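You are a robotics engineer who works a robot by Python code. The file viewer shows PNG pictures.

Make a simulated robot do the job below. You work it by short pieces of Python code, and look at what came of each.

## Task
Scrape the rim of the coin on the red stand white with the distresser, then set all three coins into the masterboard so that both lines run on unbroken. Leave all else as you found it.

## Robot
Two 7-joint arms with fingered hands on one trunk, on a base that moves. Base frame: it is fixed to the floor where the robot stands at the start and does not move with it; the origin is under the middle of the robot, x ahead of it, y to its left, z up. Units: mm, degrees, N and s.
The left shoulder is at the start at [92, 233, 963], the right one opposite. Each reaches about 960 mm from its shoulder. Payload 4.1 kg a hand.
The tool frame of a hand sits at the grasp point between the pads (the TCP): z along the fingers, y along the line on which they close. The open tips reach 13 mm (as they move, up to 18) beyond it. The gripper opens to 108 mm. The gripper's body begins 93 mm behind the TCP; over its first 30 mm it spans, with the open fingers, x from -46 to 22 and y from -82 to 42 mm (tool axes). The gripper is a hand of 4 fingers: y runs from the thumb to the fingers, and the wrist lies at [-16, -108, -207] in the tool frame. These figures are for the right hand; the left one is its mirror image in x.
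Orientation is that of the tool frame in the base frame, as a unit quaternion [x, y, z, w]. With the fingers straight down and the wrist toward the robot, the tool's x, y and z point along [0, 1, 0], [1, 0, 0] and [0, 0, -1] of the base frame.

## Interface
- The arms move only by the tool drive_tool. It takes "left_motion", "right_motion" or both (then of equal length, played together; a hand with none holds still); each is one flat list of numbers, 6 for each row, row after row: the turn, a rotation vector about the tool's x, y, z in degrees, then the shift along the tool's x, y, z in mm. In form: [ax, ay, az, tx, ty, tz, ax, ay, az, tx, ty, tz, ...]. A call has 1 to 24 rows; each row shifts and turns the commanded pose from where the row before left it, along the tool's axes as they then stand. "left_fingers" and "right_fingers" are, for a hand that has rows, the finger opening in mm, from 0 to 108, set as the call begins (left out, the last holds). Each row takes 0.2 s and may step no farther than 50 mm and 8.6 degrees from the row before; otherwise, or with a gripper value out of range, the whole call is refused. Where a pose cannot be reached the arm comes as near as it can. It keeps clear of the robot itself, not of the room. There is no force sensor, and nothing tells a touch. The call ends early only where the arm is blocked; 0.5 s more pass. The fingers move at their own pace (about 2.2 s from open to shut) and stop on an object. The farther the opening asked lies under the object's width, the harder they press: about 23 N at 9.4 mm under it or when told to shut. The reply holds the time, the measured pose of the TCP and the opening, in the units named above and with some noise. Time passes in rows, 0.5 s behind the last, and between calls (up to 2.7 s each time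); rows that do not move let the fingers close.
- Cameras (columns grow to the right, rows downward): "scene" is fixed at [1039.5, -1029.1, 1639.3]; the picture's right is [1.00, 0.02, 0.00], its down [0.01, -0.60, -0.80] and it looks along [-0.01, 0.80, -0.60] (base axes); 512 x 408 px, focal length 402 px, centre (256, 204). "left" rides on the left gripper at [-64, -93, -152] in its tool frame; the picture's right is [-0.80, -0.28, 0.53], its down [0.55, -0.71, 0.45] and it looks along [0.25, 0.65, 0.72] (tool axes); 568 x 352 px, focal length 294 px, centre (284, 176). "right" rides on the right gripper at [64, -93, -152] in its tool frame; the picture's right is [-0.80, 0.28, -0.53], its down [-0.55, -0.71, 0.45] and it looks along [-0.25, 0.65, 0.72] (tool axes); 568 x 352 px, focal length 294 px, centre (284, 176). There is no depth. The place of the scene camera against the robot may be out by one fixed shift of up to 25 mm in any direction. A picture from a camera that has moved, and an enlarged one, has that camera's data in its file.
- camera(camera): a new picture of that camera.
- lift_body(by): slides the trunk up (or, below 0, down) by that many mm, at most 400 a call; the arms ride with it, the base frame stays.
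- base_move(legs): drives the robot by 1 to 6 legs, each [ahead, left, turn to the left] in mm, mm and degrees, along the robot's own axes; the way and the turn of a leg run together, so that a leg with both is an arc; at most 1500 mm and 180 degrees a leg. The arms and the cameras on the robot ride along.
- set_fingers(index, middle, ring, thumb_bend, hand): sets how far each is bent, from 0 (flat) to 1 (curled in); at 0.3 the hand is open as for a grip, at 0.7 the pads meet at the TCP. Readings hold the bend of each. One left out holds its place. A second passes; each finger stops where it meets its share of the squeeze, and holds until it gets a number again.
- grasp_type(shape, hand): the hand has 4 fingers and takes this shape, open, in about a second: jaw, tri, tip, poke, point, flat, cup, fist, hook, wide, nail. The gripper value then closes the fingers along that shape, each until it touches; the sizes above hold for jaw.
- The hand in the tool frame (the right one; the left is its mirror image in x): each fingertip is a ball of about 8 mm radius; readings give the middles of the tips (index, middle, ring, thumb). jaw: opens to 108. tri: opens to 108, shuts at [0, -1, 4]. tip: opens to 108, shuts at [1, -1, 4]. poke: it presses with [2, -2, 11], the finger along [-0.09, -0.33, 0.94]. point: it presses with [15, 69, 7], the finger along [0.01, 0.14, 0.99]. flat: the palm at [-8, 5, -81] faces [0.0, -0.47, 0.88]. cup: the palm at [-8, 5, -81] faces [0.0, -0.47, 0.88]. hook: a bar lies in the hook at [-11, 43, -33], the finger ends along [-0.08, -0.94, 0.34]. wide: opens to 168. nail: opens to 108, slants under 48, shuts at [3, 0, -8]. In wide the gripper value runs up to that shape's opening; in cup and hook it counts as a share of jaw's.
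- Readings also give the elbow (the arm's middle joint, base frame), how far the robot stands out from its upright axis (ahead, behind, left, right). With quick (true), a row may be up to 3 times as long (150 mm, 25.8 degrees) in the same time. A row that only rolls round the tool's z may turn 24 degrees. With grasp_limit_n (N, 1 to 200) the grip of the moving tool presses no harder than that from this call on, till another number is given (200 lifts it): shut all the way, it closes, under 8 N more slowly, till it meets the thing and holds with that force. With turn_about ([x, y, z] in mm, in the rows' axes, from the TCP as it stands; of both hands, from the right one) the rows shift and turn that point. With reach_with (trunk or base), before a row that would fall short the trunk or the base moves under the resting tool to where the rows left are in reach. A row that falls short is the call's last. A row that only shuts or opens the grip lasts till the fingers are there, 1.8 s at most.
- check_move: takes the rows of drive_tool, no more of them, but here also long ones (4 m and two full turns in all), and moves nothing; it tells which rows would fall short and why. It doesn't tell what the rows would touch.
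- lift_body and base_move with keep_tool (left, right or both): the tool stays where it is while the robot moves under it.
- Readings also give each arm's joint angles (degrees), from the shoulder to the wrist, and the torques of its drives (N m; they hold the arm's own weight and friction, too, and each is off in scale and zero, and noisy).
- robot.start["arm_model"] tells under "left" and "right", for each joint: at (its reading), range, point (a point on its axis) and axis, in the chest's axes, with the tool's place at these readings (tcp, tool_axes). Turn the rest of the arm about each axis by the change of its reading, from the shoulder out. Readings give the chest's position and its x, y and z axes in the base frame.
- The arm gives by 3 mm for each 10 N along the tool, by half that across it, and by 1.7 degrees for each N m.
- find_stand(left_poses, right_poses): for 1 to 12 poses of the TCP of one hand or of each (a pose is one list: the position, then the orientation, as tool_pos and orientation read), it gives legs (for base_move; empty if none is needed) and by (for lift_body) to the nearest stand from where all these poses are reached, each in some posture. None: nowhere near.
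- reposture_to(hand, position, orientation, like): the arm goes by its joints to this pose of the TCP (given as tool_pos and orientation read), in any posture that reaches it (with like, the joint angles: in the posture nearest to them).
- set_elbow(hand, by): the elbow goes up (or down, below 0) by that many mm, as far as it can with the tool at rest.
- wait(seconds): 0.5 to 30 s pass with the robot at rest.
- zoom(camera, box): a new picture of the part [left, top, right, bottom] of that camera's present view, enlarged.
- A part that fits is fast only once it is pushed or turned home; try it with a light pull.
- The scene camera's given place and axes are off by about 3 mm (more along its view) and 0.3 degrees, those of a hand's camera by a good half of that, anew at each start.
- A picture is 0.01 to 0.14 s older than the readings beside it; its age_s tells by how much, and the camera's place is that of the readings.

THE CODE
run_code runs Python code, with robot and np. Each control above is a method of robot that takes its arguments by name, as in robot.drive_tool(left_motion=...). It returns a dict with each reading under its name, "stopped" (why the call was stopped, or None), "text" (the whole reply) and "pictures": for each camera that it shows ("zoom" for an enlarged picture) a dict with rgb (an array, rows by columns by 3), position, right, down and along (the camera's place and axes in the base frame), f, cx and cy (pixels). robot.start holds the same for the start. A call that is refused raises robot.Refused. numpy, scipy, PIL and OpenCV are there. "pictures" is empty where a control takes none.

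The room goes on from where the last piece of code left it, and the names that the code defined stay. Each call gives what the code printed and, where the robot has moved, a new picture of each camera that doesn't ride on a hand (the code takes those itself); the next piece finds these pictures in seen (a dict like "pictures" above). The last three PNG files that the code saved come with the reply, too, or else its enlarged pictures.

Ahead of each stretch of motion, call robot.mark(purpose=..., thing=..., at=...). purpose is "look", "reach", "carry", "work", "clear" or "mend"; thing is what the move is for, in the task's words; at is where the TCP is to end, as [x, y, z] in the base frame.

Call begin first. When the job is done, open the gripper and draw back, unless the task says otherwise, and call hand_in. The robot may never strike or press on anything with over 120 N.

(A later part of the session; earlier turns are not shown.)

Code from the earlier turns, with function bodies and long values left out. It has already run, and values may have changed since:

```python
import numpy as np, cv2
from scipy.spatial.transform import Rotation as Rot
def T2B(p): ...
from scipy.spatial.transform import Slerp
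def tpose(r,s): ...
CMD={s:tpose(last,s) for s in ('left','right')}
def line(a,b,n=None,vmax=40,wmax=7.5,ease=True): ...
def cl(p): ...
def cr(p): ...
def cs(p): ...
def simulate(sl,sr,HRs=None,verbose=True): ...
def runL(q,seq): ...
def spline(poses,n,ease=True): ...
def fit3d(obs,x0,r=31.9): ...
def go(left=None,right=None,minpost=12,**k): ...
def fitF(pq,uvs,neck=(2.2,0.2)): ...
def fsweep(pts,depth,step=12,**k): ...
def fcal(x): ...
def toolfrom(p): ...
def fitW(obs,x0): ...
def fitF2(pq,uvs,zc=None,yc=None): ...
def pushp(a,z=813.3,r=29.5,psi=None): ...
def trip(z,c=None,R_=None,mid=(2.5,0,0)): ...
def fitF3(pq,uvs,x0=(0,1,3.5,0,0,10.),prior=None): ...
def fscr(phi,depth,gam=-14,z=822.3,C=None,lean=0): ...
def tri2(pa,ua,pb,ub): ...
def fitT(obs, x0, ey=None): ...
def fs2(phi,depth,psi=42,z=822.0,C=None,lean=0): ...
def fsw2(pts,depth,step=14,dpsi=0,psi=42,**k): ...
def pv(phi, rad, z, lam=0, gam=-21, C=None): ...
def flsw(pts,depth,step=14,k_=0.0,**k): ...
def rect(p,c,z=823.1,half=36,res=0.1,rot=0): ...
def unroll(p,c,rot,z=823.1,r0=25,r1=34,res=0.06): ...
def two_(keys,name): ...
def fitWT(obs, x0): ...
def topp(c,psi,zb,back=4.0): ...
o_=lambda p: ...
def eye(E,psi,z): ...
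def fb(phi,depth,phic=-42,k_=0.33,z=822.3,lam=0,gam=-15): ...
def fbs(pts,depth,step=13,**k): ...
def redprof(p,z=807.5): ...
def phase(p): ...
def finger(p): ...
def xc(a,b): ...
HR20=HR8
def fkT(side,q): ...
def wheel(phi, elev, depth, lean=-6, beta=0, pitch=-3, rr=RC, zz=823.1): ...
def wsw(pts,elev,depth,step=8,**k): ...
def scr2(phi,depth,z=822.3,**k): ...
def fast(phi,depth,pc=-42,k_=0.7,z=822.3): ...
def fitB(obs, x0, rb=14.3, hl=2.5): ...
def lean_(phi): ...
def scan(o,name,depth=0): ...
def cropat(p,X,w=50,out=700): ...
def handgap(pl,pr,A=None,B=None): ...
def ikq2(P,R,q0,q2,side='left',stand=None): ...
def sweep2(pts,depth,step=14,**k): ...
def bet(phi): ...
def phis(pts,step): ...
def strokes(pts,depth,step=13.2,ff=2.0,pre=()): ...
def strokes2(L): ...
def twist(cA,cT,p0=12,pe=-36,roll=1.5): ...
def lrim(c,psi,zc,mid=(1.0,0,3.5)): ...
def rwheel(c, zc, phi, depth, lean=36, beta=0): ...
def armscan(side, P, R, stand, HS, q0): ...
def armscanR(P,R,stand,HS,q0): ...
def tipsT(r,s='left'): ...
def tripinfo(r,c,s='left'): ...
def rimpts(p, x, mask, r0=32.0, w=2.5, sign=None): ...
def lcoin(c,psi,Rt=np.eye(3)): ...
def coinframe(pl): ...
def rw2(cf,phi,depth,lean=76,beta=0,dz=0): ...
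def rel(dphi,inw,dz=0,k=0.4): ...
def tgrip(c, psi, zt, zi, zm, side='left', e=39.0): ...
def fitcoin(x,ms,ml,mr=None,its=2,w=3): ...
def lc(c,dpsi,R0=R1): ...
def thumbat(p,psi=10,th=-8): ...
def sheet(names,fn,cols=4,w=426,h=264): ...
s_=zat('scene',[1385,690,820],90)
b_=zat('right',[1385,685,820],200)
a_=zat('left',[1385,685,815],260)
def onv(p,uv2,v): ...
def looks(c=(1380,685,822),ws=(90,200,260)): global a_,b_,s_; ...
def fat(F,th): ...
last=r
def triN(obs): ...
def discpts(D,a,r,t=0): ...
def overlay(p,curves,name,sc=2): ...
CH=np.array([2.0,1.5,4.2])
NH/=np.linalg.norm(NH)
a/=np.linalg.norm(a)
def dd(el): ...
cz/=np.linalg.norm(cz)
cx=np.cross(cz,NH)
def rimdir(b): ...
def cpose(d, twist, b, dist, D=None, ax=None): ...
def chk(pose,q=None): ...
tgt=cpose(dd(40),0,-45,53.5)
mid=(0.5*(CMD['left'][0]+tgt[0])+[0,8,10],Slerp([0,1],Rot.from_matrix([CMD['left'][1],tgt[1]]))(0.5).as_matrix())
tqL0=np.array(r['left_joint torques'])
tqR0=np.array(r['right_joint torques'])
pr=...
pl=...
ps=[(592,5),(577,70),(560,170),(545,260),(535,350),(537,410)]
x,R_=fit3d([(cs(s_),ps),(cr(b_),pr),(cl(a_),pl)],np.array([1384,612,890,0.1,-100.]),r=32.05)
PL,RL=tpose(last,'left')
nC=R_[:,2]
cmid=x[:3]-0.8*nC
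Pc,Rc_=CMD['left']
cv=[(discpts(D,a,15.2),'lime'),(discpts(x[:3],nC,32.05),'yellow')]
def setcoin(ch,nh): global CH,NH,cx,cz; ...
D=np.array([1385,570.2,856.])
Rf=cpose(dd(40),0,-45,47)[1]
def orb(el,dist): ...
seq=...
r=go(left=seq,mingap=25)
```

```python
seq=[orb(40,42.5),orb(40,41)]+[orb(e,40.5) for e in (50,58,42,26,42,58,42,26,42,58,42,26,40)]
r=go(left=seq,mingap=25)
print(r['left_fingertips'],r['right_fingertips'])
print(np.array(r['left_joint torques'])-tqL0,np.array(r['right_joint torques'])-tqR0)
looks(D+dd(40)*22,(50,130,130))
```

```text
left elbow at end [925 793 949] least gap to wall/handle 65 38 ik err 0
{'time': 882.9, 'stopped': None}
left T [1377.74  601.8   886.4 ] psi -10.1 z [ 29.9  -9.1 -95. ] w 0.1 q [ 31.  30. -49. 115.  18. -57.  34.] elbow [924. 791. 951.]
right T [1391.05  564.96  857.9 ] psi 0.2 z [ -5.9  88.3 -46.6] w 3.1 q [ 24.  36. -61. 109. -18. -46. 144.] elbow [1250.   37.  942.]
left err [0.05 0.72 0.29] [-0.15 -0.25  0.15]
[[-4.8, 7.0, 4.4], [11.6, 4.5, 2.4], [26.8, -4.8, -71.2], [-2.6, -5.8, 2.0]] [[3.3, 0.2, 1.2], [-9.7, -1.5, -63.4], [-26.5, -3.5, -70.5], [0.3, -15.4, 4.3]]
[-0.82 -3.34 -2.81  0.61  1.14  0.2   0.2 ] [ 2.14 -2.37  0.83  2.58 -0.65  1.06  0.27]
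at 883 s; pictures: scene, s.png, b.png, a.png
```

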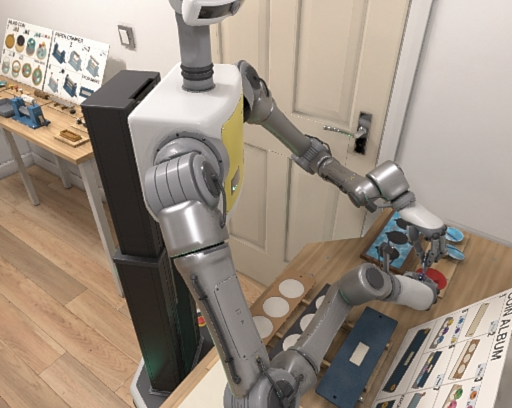

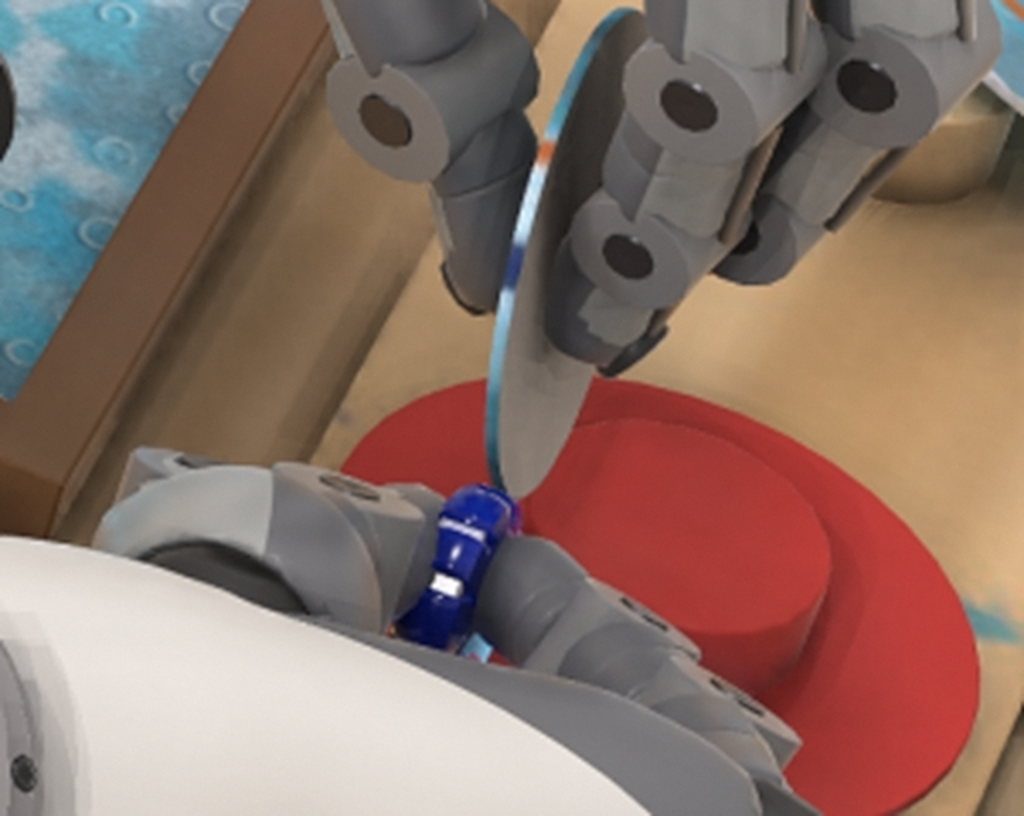

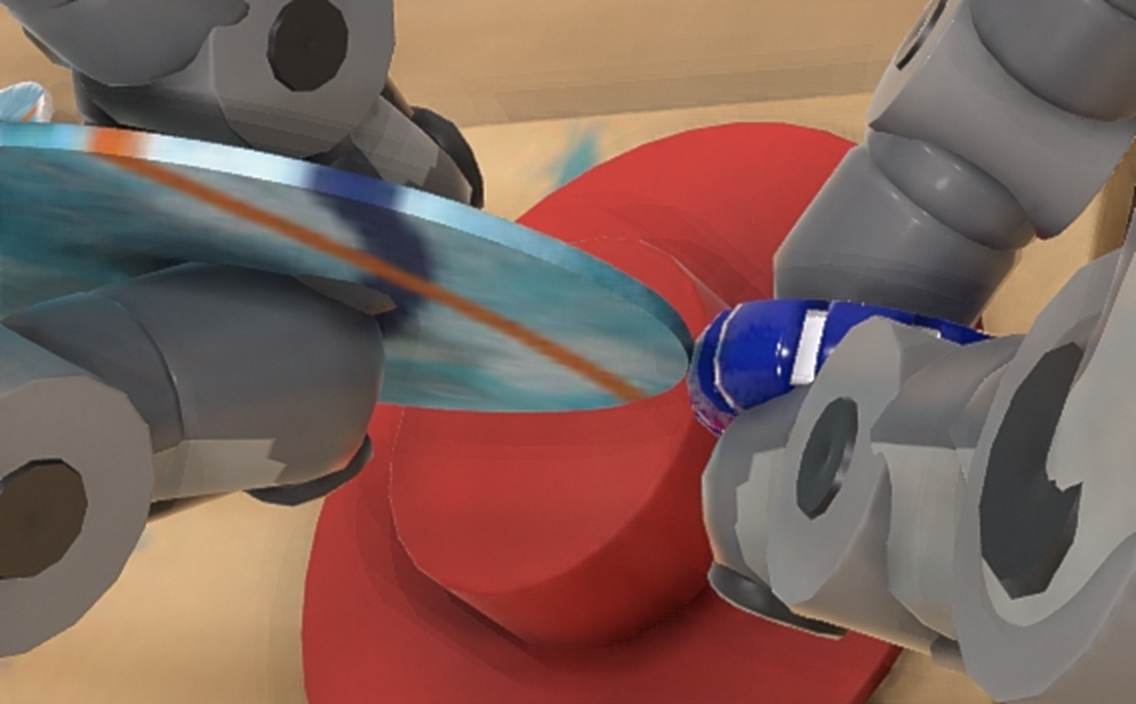

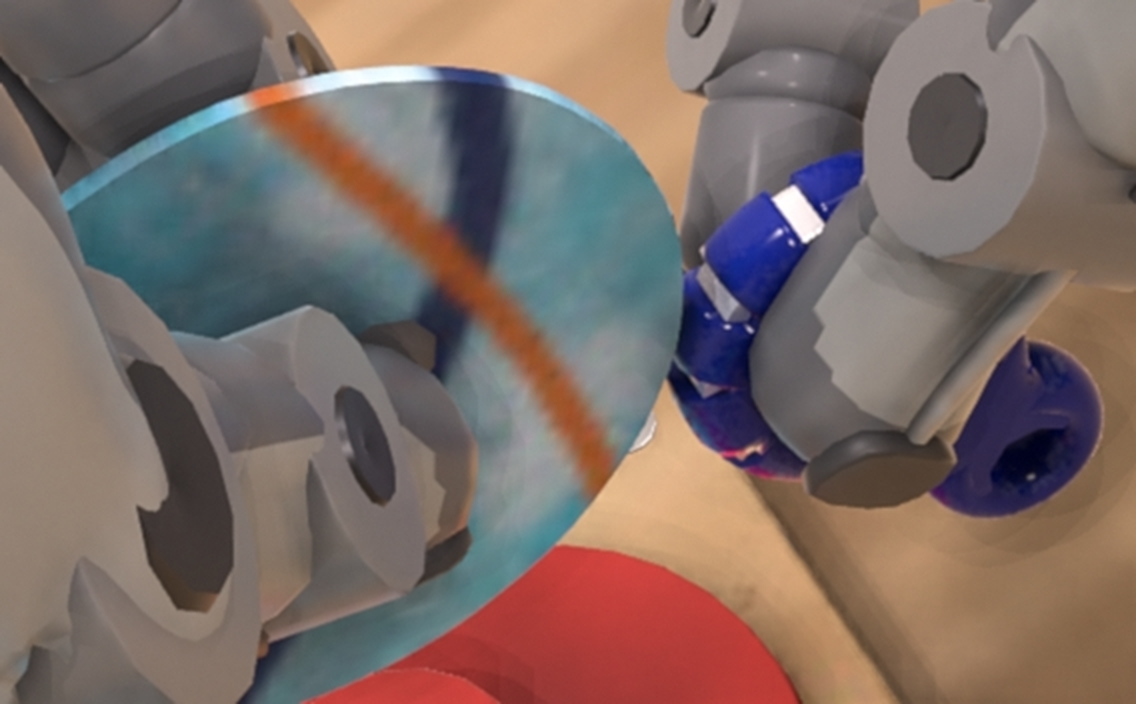

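```python
pr=[(30,152),(130,158),(230,172),(330,192),(430,222),(520,255),(600,292),(660,328),(686,365),(660,392),(560,411),(450,410)]
pl=[(70,205),(160,150),(260,107),(360,84),(460,82),(550,103),(625,150),(672,225),(683,300),(665,385),(620,470),(560,545),(480,610),(390,668)]
ps=[(600,22),(570,75),(540,150),(510,240),(492,330),(485,420),(492,470)]
x,R_=fit3d([(cs(s_),ps),(cr(b_),pr),(cl(a_),pl)],np.array([1380,605,885,0.1,-100.]),r=32.05)
nC=R_[:,2]; cmid=x[:3]-0.8*nC; Pc,Rc_=CMD['left']; print('rel to command',Rc_.T@(cmid-Pc),Rc_.T@nC)
qL0=np.array(last['left_joint angles'])
ch_,nh_=Rc_.T@(cmid-Pc),Rc_.T@nC
setcoin([2.0,1.3,3.5],nh_)
for bb in (10,20,30):
    way=[CMD['left'],cpose(dd(40),10,-40,53),cpose(dd(38),45,-15+bb/2,56),cpose(dd(35),90,bb,53)]
    seq=spline(way,18); print(bb); o=simulate(seq,[CMD['right']],HR20,verbose=False); print(o[::3].round().astype(int)); print(runL(qL0,seq)[[5,11,17]])
print(seq[-1])
```

```text
centre [1379.99  605.54  883.13] normal [-0.98 -0.   -0.2 ] tilt 101.3 res 1.52 low [1386.26  605.52  851.7 ] high [1373.71  605.55  914.56]
rel to command [5.05 1.26 3.2 ] [-0.18 -0.98 -0.1 ]
10
[[ 23  61 159 178  20   0   0 798 956 942 -60 -45]
 [ 32  62 166 178  20   0   0 797 961 942 -66 -45]
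 [ 36  75 170 178  20   0   0 784 951 942 -71 -45]
 [ 38  93 173 178  20   0   0 766 938 942 -76 -45]
 [ 37 116 175 178  20   0   0 743 929 942 -86 -45]
 [ 36 137 175 178  20   0   0 722 923 942 -94 -45]]
[[ 33  28 -40 112  35 -69  50   0 943 789 955  70  40]
 [ 30  21 -30 109  38 -82  81   0 952 750 931 109  86]
 [ 31  14 -26 107  35 -97 107   0 973 712 921 147 119]]
20
[[ 23  61 159 178  20   0   0 798 956 942 -60 -45]
 [ 32  63 166 178  20   0   0 796 959 942 -66 -45]
 [ 37  77 170 178  20   0   0 782 946 942 -68 -45]
 [ 38  99 173 178  20   0   0 760 928 942 -72 -45]
 [ 37 132 177 178  20   0   0 727 910 942 -81 -45]
 [ 35 161 175 178  20   0   0 698 901 942 -89 -45]]
[[ 32  28 -39 112  35 -67  51   0 938 787 951  72  44]
 [ 26  19 -29 111  36 -78  83   0 932 738 915 121 100]
 [ 25  10 -25 111  26 -93 111   0 949 684 898 169 143]]
30
[[ 23  61 159 178  20   0   0 798 956 942 -60 -45]
 [ 32  63 167 178  20   0   0 796 958 942 -65 -45]
 [ 38  80 171 178  20   0   0 779 940 942 -66 -45]
 [ 38 107 174 178  20   0   0 752 917 942 -68 -45]
 [ 36 152 176 178  20   0   0 704 893 942 -76 -45]
 [ 35 175 174 178  20   0   0 663 880 942 -84 -45]]
[[ 31  28 -38 112  36 -66  51   0 932 786 947  73  47]
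 [ 22  18 -27 112  33 -73  84   0 914 720 899 139 112]
 [ 19   6 -24 113  16 -88 113   0 927 644 877 185 170]]
(array([1379.23,  615.52,  889.69]), array([[-0.77,  0.25,  0.59],
       [-0.27,  0.71, -0.66],
       [-0.58, -0.66, -0.48]]))
at 883 s; pictures: none, as the robot has not moved
```

```python
way=[CMD['left'],cpose(dd(40),10,-40,53),cpose(dd(38),45,-8,56),cpose(dd(35),90,15,52)]
seq=spline(way,18)
robot.mark(purpose='carry',thing='coin of the red stand, into a notch of the distresser',at=list(T2B(seq[-1][0])))
r=go(left=seq,mingap=25)
print(r['left_fingertips'],r['right_fingertips'])
tqL0=np.array(r['left_joint torques']); tqR0=np.array(r['right_joint torques']); print(tqL0,tqR0)
looks(D+dd(35)*24,(50,150,150))
```

```text
left elbow at end [961 699 909] least gap to wall/handle 59 26 ik err 0
{'time': 887.0, 'stopped': None}
left T [1380.04  614.18  887.9 ] psi 66.3 z [ 36.  -73.2 -57.9] w 0.1 q [ 28.  12. -25. 110.  30. -95. 109.] elbow [957. 698. 906.]
right T [1391.04  566.04  858.  ] psi 0.2 z [ -5.9  88.4 -46.3] w 2.8 q [ 24.  36. -61. 109. -18. -46. 144.] elbow [1250.   36.  944.]
left err [-0.25 -0.43 -1.36] [0.09 0.01 0.08]
[[-11.8, 5.7, 4.3], [11.6, 4.5, 2.4], [26.8, -4.8, -71.2], [-2.6, -5.8, 2.0]] [[3.3, 0.2, 1.2], [-9.7, -1.5, -63.4], [-26.5, -3.5, -70.5], [0.3, -15.4, 4.3]]
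[ 9.98  1.49  5.57  7.01 -0.48  0.65 -0.02] [12.7   6.12  9.44  5.39 -1.41  0.37 -0.06]
at 887 s; pictures: scene, s.png, b.png, a.png
```

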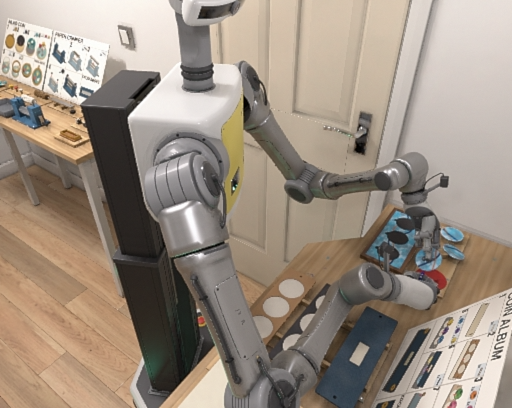

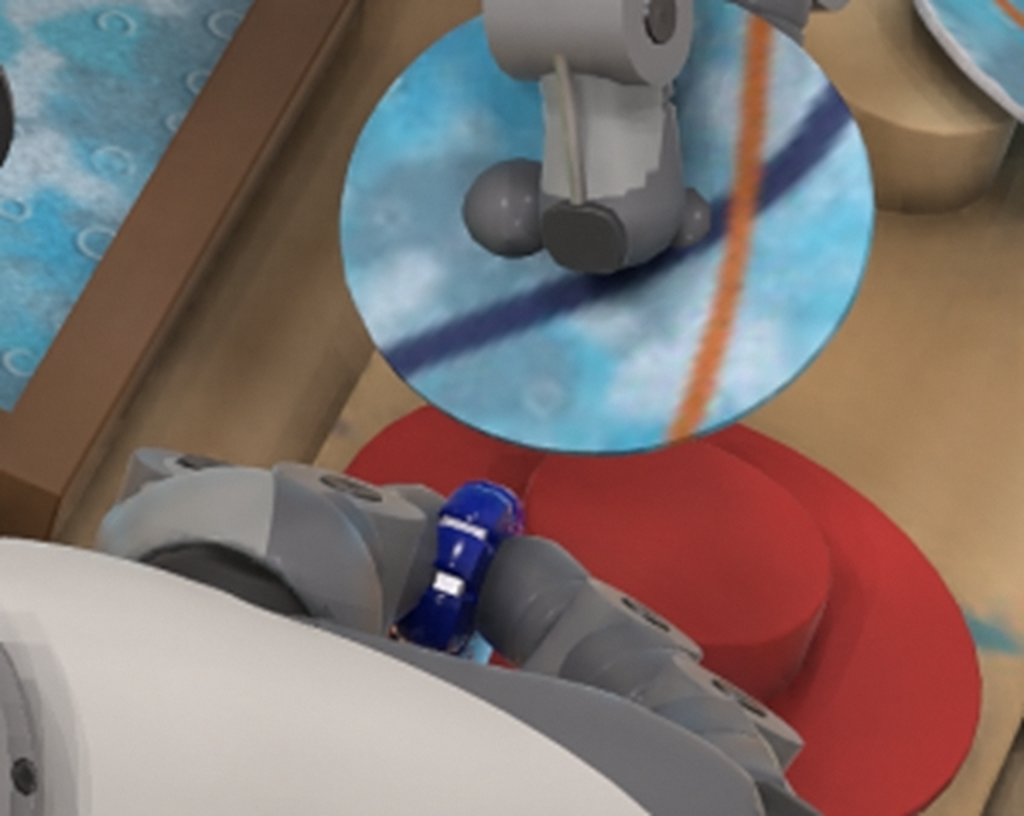

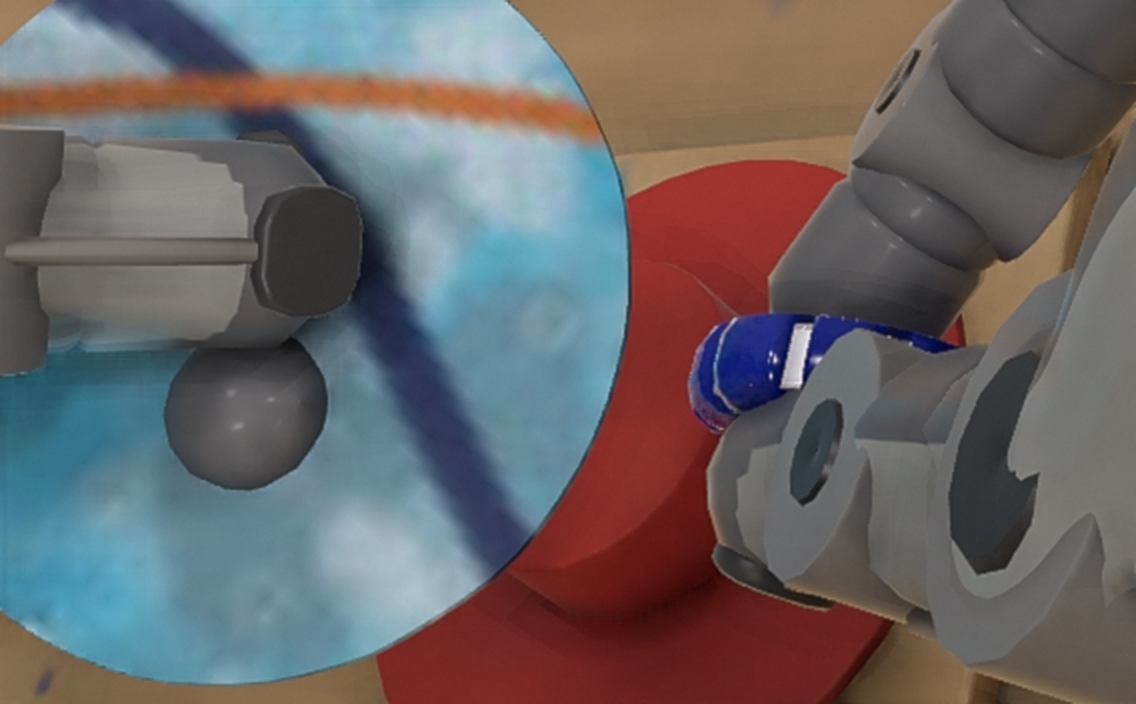

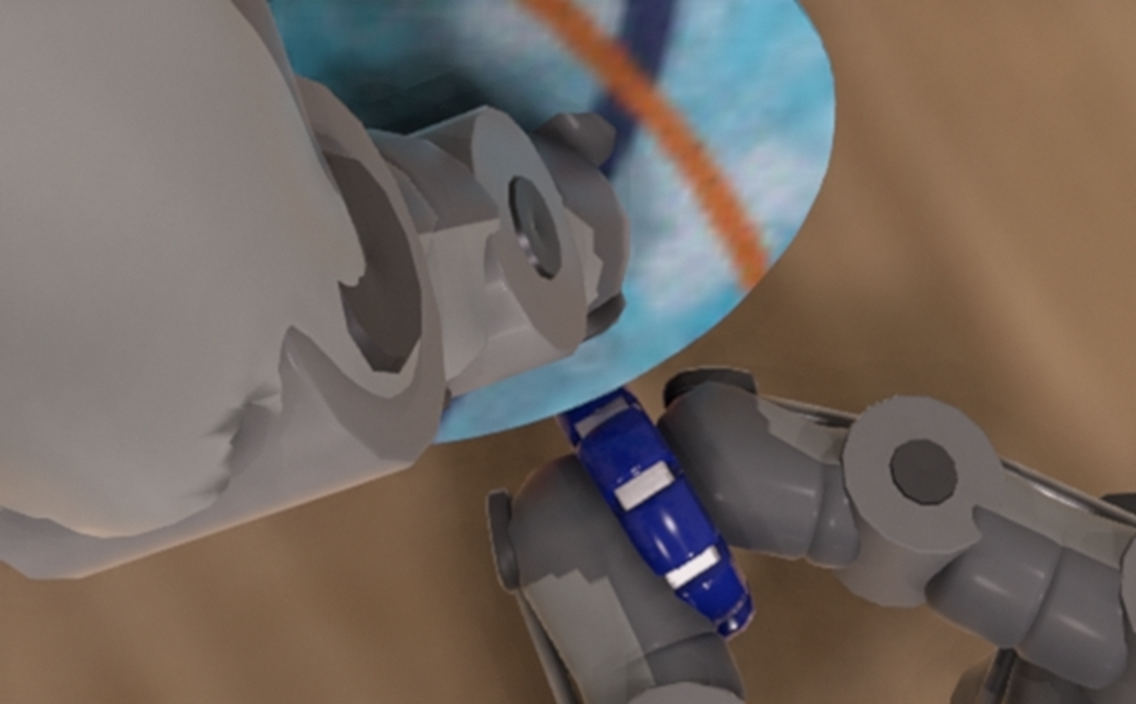

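```python
pr=[(515,8),(580,90),(620,185),(629,270),(615,380),(575,475),(520,555),(440,622),(340,668),(230,685),(120,672),(30,632)]
pl=[(800,10),(828,60),(834,120),(820,195),(780,258),(720,325),(650,375),(570,412),(490,435)]
ps=[(430,55),(375,110),(343,190),(345,270),(380,345),(440,407),(520,441),(610,451),(700,434),(790,380),(850,300),(873,210),(855,120),(810,55)]
n0=CMD['left'][1]@NH; rv=np.cross([0,0,1.],n0); rv=rv/np.linalg.norm(rv)*np.degrees(np.arccos(n0[2]))
x,R_=fit3d([(cs(s_),ps),(cr(b_),pr),(cl(a_),pl)],np.r_[CMD['left'][0]+CMD['left'][1]@CH,rv[:2]],r=32.05)
nC=R_[:,2]; cmid=x[:3]-0.8*nC; Pc,Rc_=CMD['left']; print('rel to command',Rc_.T@(cmid-Pc),Rc_.T@nC)
for n,ob in [('N1',[(cl(a_),(692,567)),(cr(b_),(797,355)),(cs(s_),(463,527))]),('N2',[(cl(a_),(645,483)),(cr(b_),(718,365)),(cs(s_),(488,487))]),('N3',[(cl(a_),(600,415)),(cr(b_),(702,385))])]:
    X,e=triN(ob); print(n,X.round(1),e,'to coin plane',((X-cmid)@nC).round(1),'radial',np.linalg.norm(X-cmid).round(1))
N3=D+dd(35)*13.8
cv=[(discpts(D,a,15.2),'lime'),(discpts(x[:3],nC,32.05),'yellow'),(N3,'red'),(D+dd(70)*13.8,'red'),(D+dd(107)*13.8,'red')]
overlay(cl(a_),cv,'a.png'); overlay(cr(b_),cv,'b.png')
```

```text
centre [1381.08  612.37  885.69] normal [-0.32 -0.49  0.81] tilt 35.9 res 1.09 low [1366.85  590.66  866.88] high [1395.31  634.07  904.49]
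rel to command [1.15 1.9  4.18] [-0.06 -0.97 -0.22]
N1 [1381.8  566.3  869.8] [np.float64(0.4), np.float64(0.3), np.float64(0.1)] to coin plane 10.3 radial 48.9
N2 [1382.1  575.2  868.8] [np.float64(0.0), np.float64(0.5), np.float64(0.5)] to coin plane 5.0 radial 40.9
N3 [1382.9  580.7  863. ] [np.float64(0.2), np.float64(0.2)] to coin plane -2.6 radial 39.0
at 887 s; pictures: a.png, b.png
```

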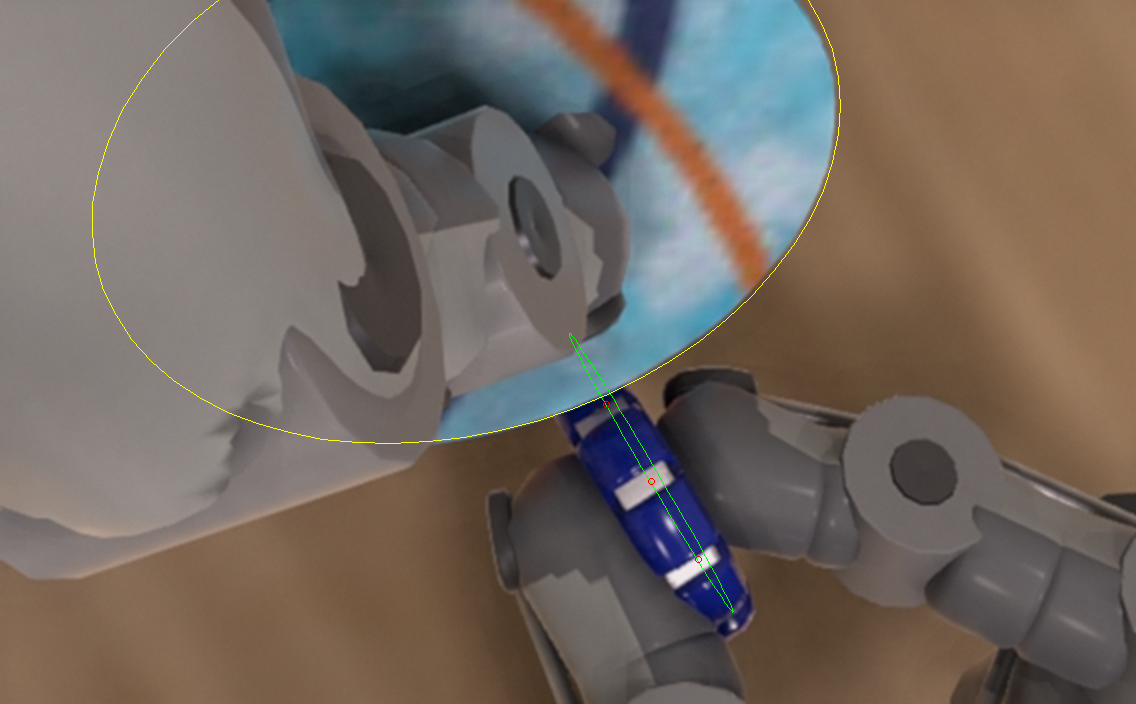

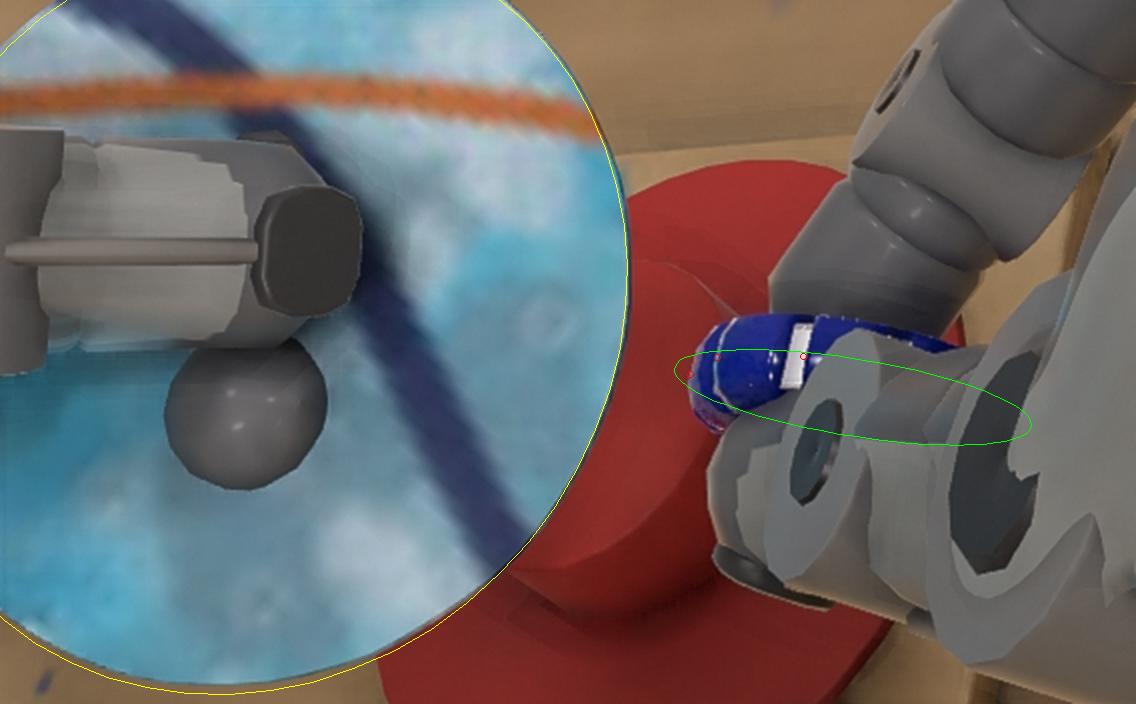

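```python
setcoin([1.15,1.9,4.18],[-0.06,-0.97,-0.22])
D=np.array([1383.0,581.0,863.3])-dd(35)*13.8; print(D)
seq=line(CMD['left'],cpose(dd(35),90,15,49.5),n=3)+[cpose(dd(35),90,15,dist) for dist in (47.5,46,44.5)]
robot.mark(purpose='work',thing='scrape the rim of the coin with the distresser',at=list(T2B(seq[-1][0])))
r=go(left=seq,mingap=25)
print(r['left_fingertips'],r['right_fingertips'])
print(np.array(r['left_joint torques'])-tqL0,np.array(r['right_joint torques'])-tqR0)
looks(D+dd(35)*16,(40,90,90))
```

```text
[1384.28  569.7   855.49]
left elbow at end [980 686 914] least gap to wall/handle 163 136 ik err 0
{'time': 888.7, 'stopped': None}
left T [1379.52  607.52  884.7 ] psi 79.4 z [ 37.2 -64.8 -66.4] w 0.1 q [  31.   13.  -31.  109.   27. -102.  120.] elbow [978. 701. 922.]
right T [1391.12  565.74  857.7 ] psi 0.2 z [ -5.9  88.4 -46.3] w 3.1 q [ 24.  36. -61. 109. -18. -46. 144.] elbow [1250.   36.  944.]
left err [ 0.15 -0.1  -0.41] [0.06 0.22 0.16]
[[-10.9, 4.8, 4.1], [9.4, 5.0, 3.5], [26.8, -4.8, -71.2], [-2.6, -5.8, 2.0]] [[3.3, 0.2, 1.2], [-9.7, -1.5, -63.4], [-26.5, -3.5, -70.5], [0.3, -15.4, 4.3]]
[-0.46 -1.04  0.17  0.2   0.   -0.14 -0.07] [ 0.61  0.07 -0.17  0.75 -0.07  0.11  0.03]
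at 889 s; pictures: scene, s.png, b.png, a.png
```

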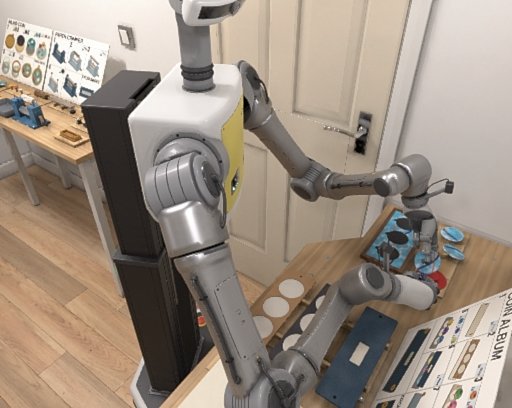

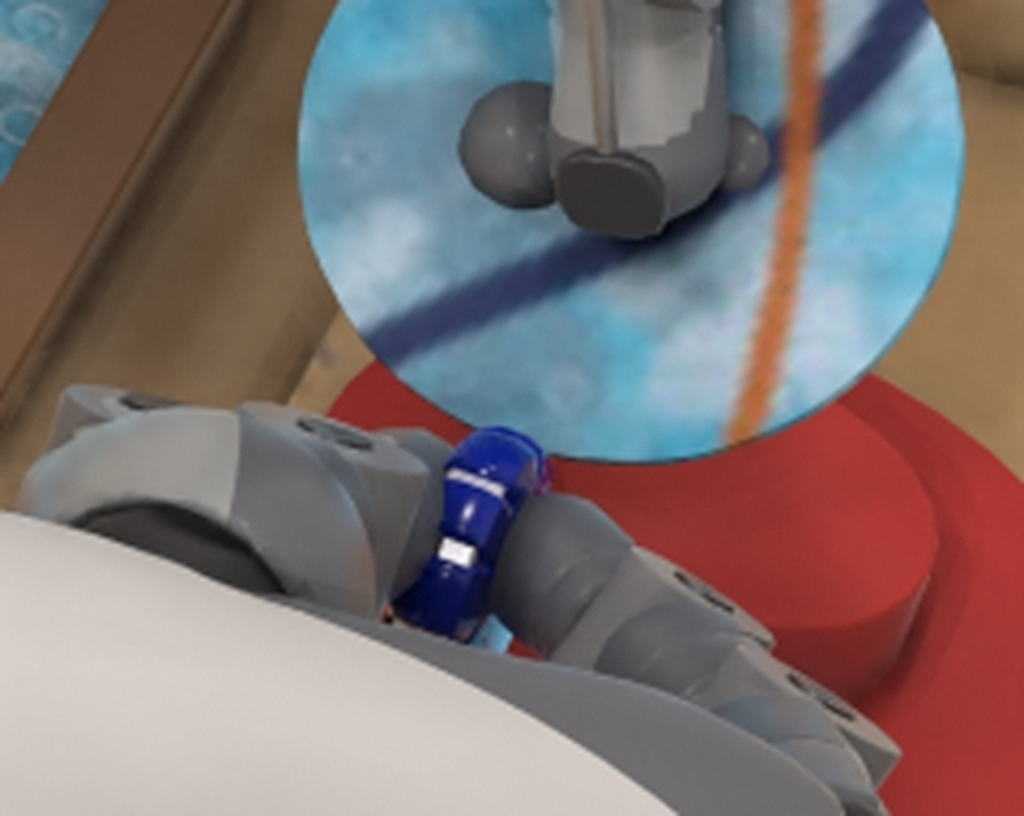

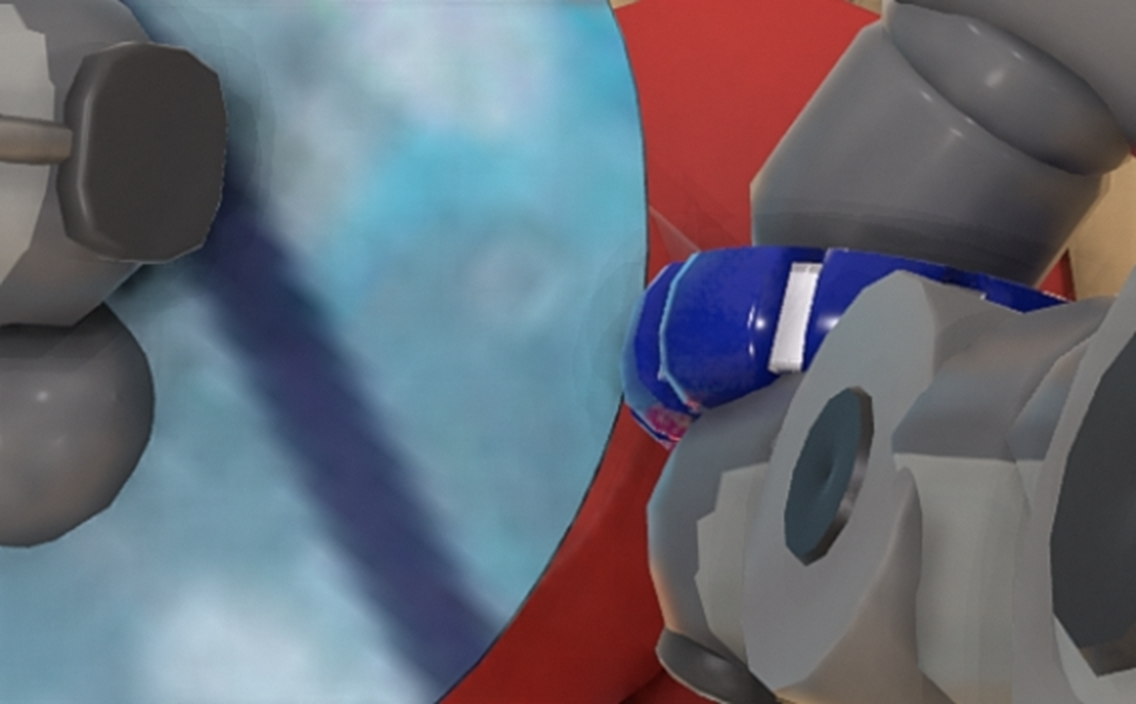

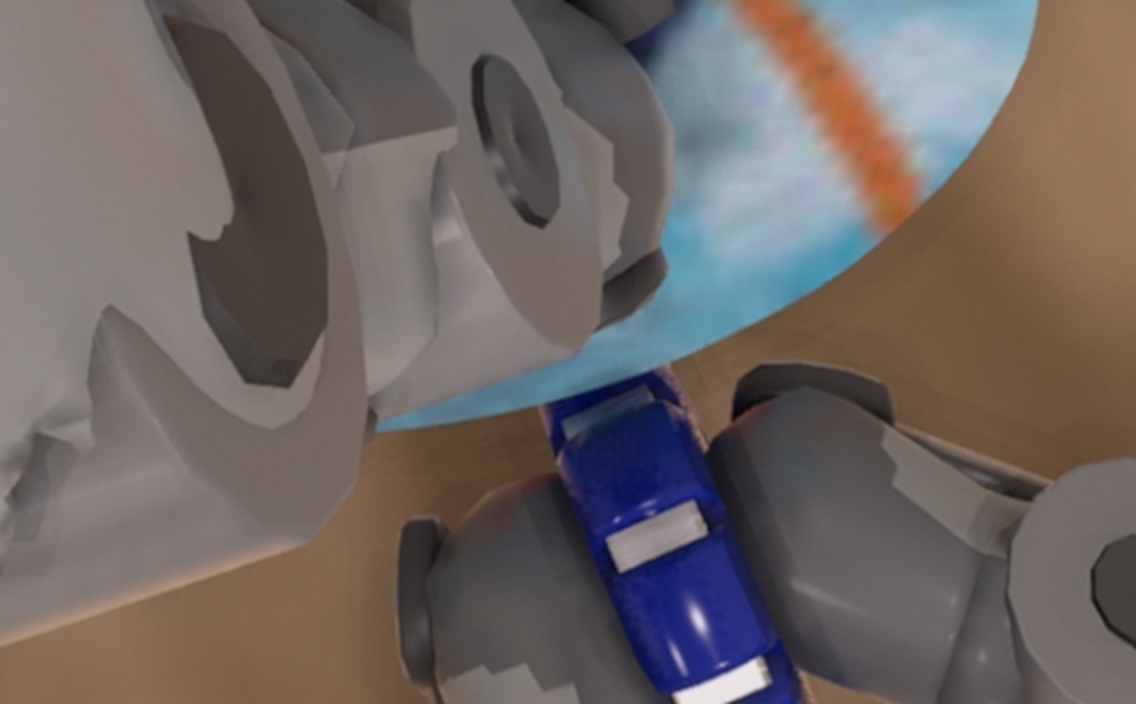

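```python
nW=CMD['left'][1]@NH
def sl(b,dist,up): P_,R_=cpose(dd(35),90,b,dist); return P_+up*nW,R_
seq=[sl(15,44.8,1.5),sl(15,44.6,2.7),sl(15,44.0,3.2)]
r=go(left=seq,mingap=25)
print(r['left_fingertips'],r['right_fingertips'])
print(np.array(r['left_joint torques'])-tqL0,np.array(r['right_joint torques'])-tqR0)
looks(D+dd(35)*16,(40,90,90))
```

```text
left elbow at end [979 703 920] least gap to wall/handle 155 130 ik err 0
{'time': 889.8, 'stopped': None}
left T [1378.11  604.97  885.1 ] psi 79.5 z [ 37.  -64.9 -66.5] w 0.1 q [  31.   12.  -31.  109.   27. -102.  121.] elbow [975. 702. 922.]
right T [1391.18  565.66  857.8 ] psi 0.2 z [ -5.9  88.4 -46.3] w 2.9 q [ 24.  36. -61. 109. -18. -46. 144.] elbow [1252.   40.  945.]
left err [-0.76 -0.4  -2.3 ] [0.02 0.32 0.11]
[[-9.9, 5.3, 3.9], [9.4, 5.0, 3.5], [26.8, -4.8, -71.2], [-2.6, -5.8, 2.0]] [[3.3, 0.2, 1.2], [-9.7, -1.5, -63.4], [-26.5, -3.5, -70.5], [0.3, -15.4, 4.3]]
[ 0.07 -1.81  0.25 -0.23  0.15 -0.09 -0.15] [ 0.89 -1.34  0.03  0.78 -0.33  0.17  0.02]
at 890 s; pictures: scene, s.png, b.png, a.png
```

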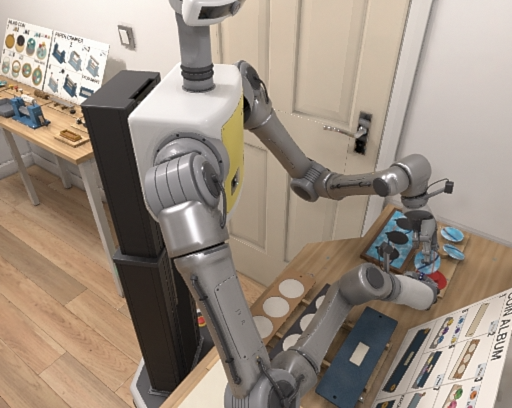

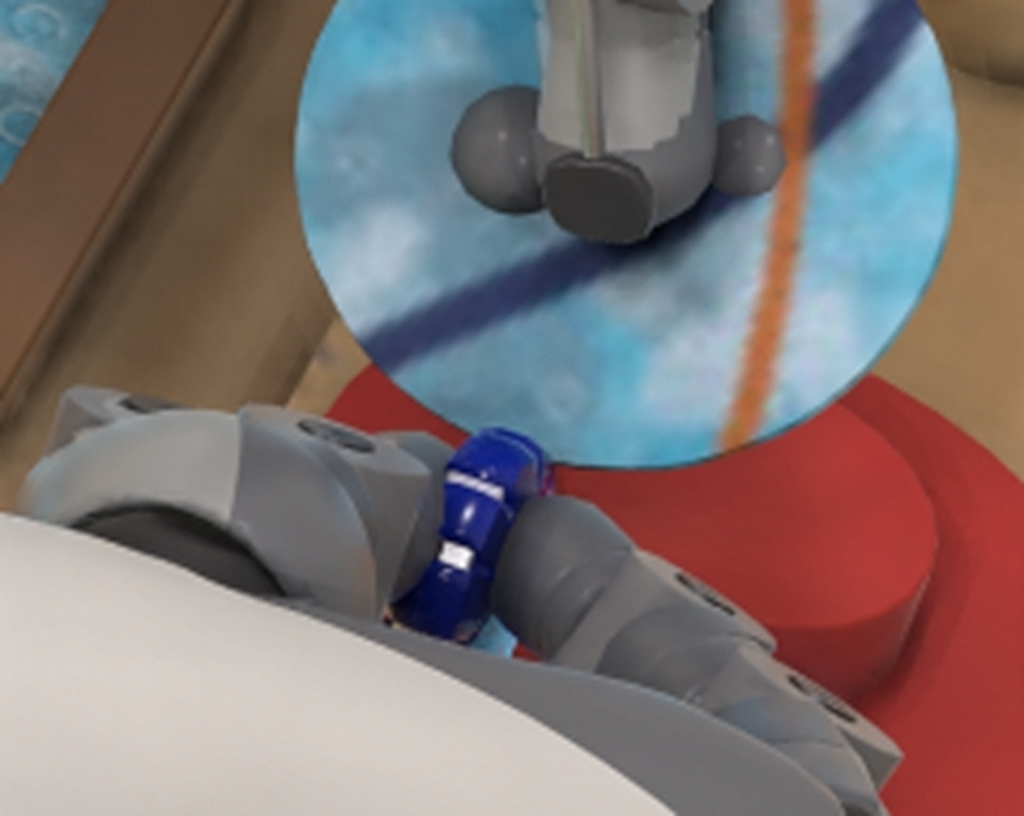

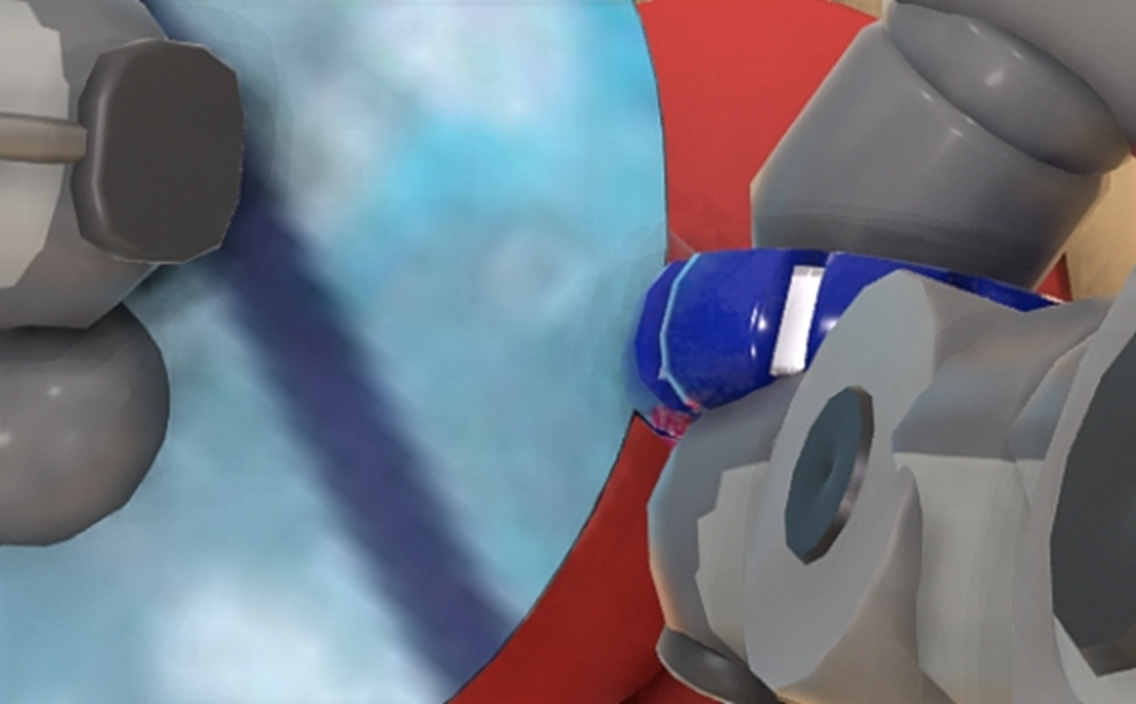

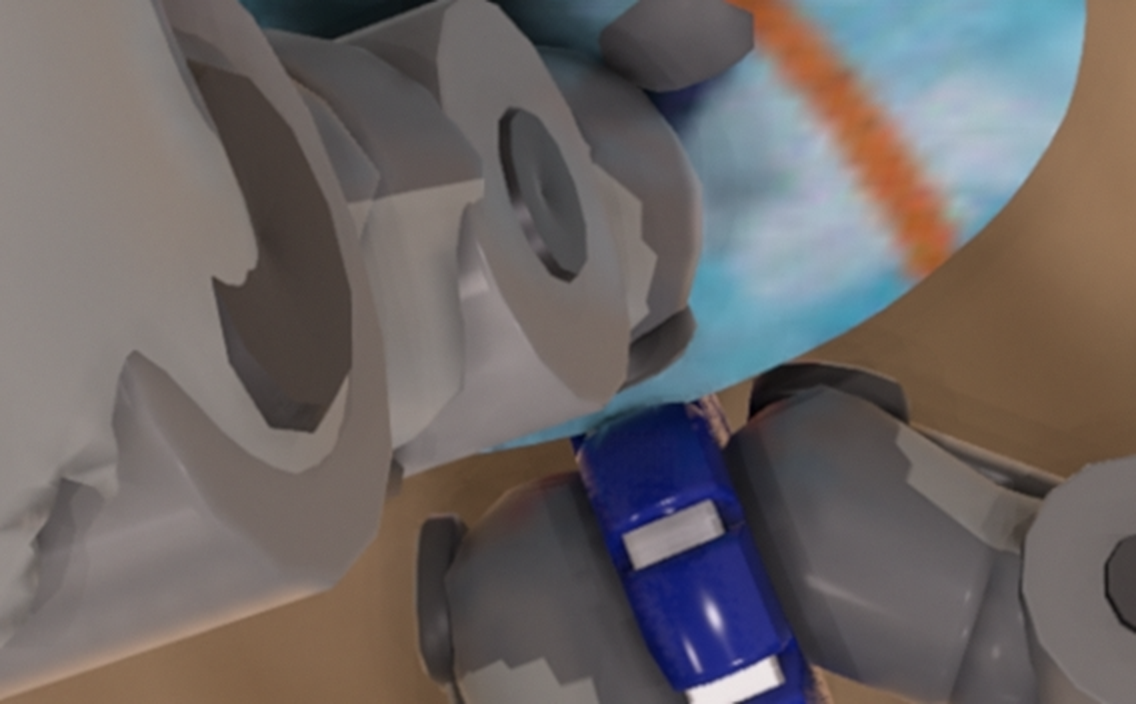

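```python
bs=[15,22,30,38,45,38,30,22,14,6,2,9,17,25,33,41,45,38,30,22,14,6,2,10]
seq=[sl(b,42.3,2.6) for b in bs]
o=simulate(seq,[CMD['right']],HR20,verbose=False); print(o[[4,10]].round())
r=go(left=seq,mingap=25)
print(r['left_fingertips'],r['right_fingertips'])
print(np.array(r['left_joint torques'])-tqL0,np.array(r['right_joint torques'])-tqR0)
looks(D+dd(35)*16,(40,120,120))
```

```text
[[  21.  221.  162.  178.   20.    0.    0.  638.  871.  942.  -86.  -45.]
 [  24.  144.  163.  178.   20.    0.    0.  715.  946.  942. -107.  -45.]]
left elbow at end [991 704 928] least gap to wall/handle 144 110 ik err 0
{'time': 895.1, 'stopped': None}
left T [1379.23  604.77  885.  ] psi 77.5 z [ 28.4 -66.5 -69.1] w 0.3 q [  36.   19.  -37.  108.   36. -100.  124.] elbow [987. 749. 950.]
right T [1388.86  564.79  857.4 ] psi 0.2 z [ -5.9  88.4 -46.3] w 3.3 q [ 24.  36. -61. 109. -18. -46. 144.] elbow [1249.   43.  944.]
left err [-0.24  0.47 -1.01] [ 0.    0.36 -0.38]
[[-8.3, 4.8, 3.7], [10.9, 4.3, 2.7], [26.8, -4.8, -71.2], [-1.0, -6.3, 1.7]] [[3.3, 0.2, 1.2], [-9.7, -1.5, -63.4], [-26.5, -3.5, -70.5], [0.3, -15.4, 4.3]]
[ 0.58 -1.84  0.32 -0.49  0.66 -0.09 -0.23] [ 2.94 -1.93  1.1   1.3  -0.42  0.52  0.23]
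at 895 s; pictures: scene, s.png, b.png, a.png
```

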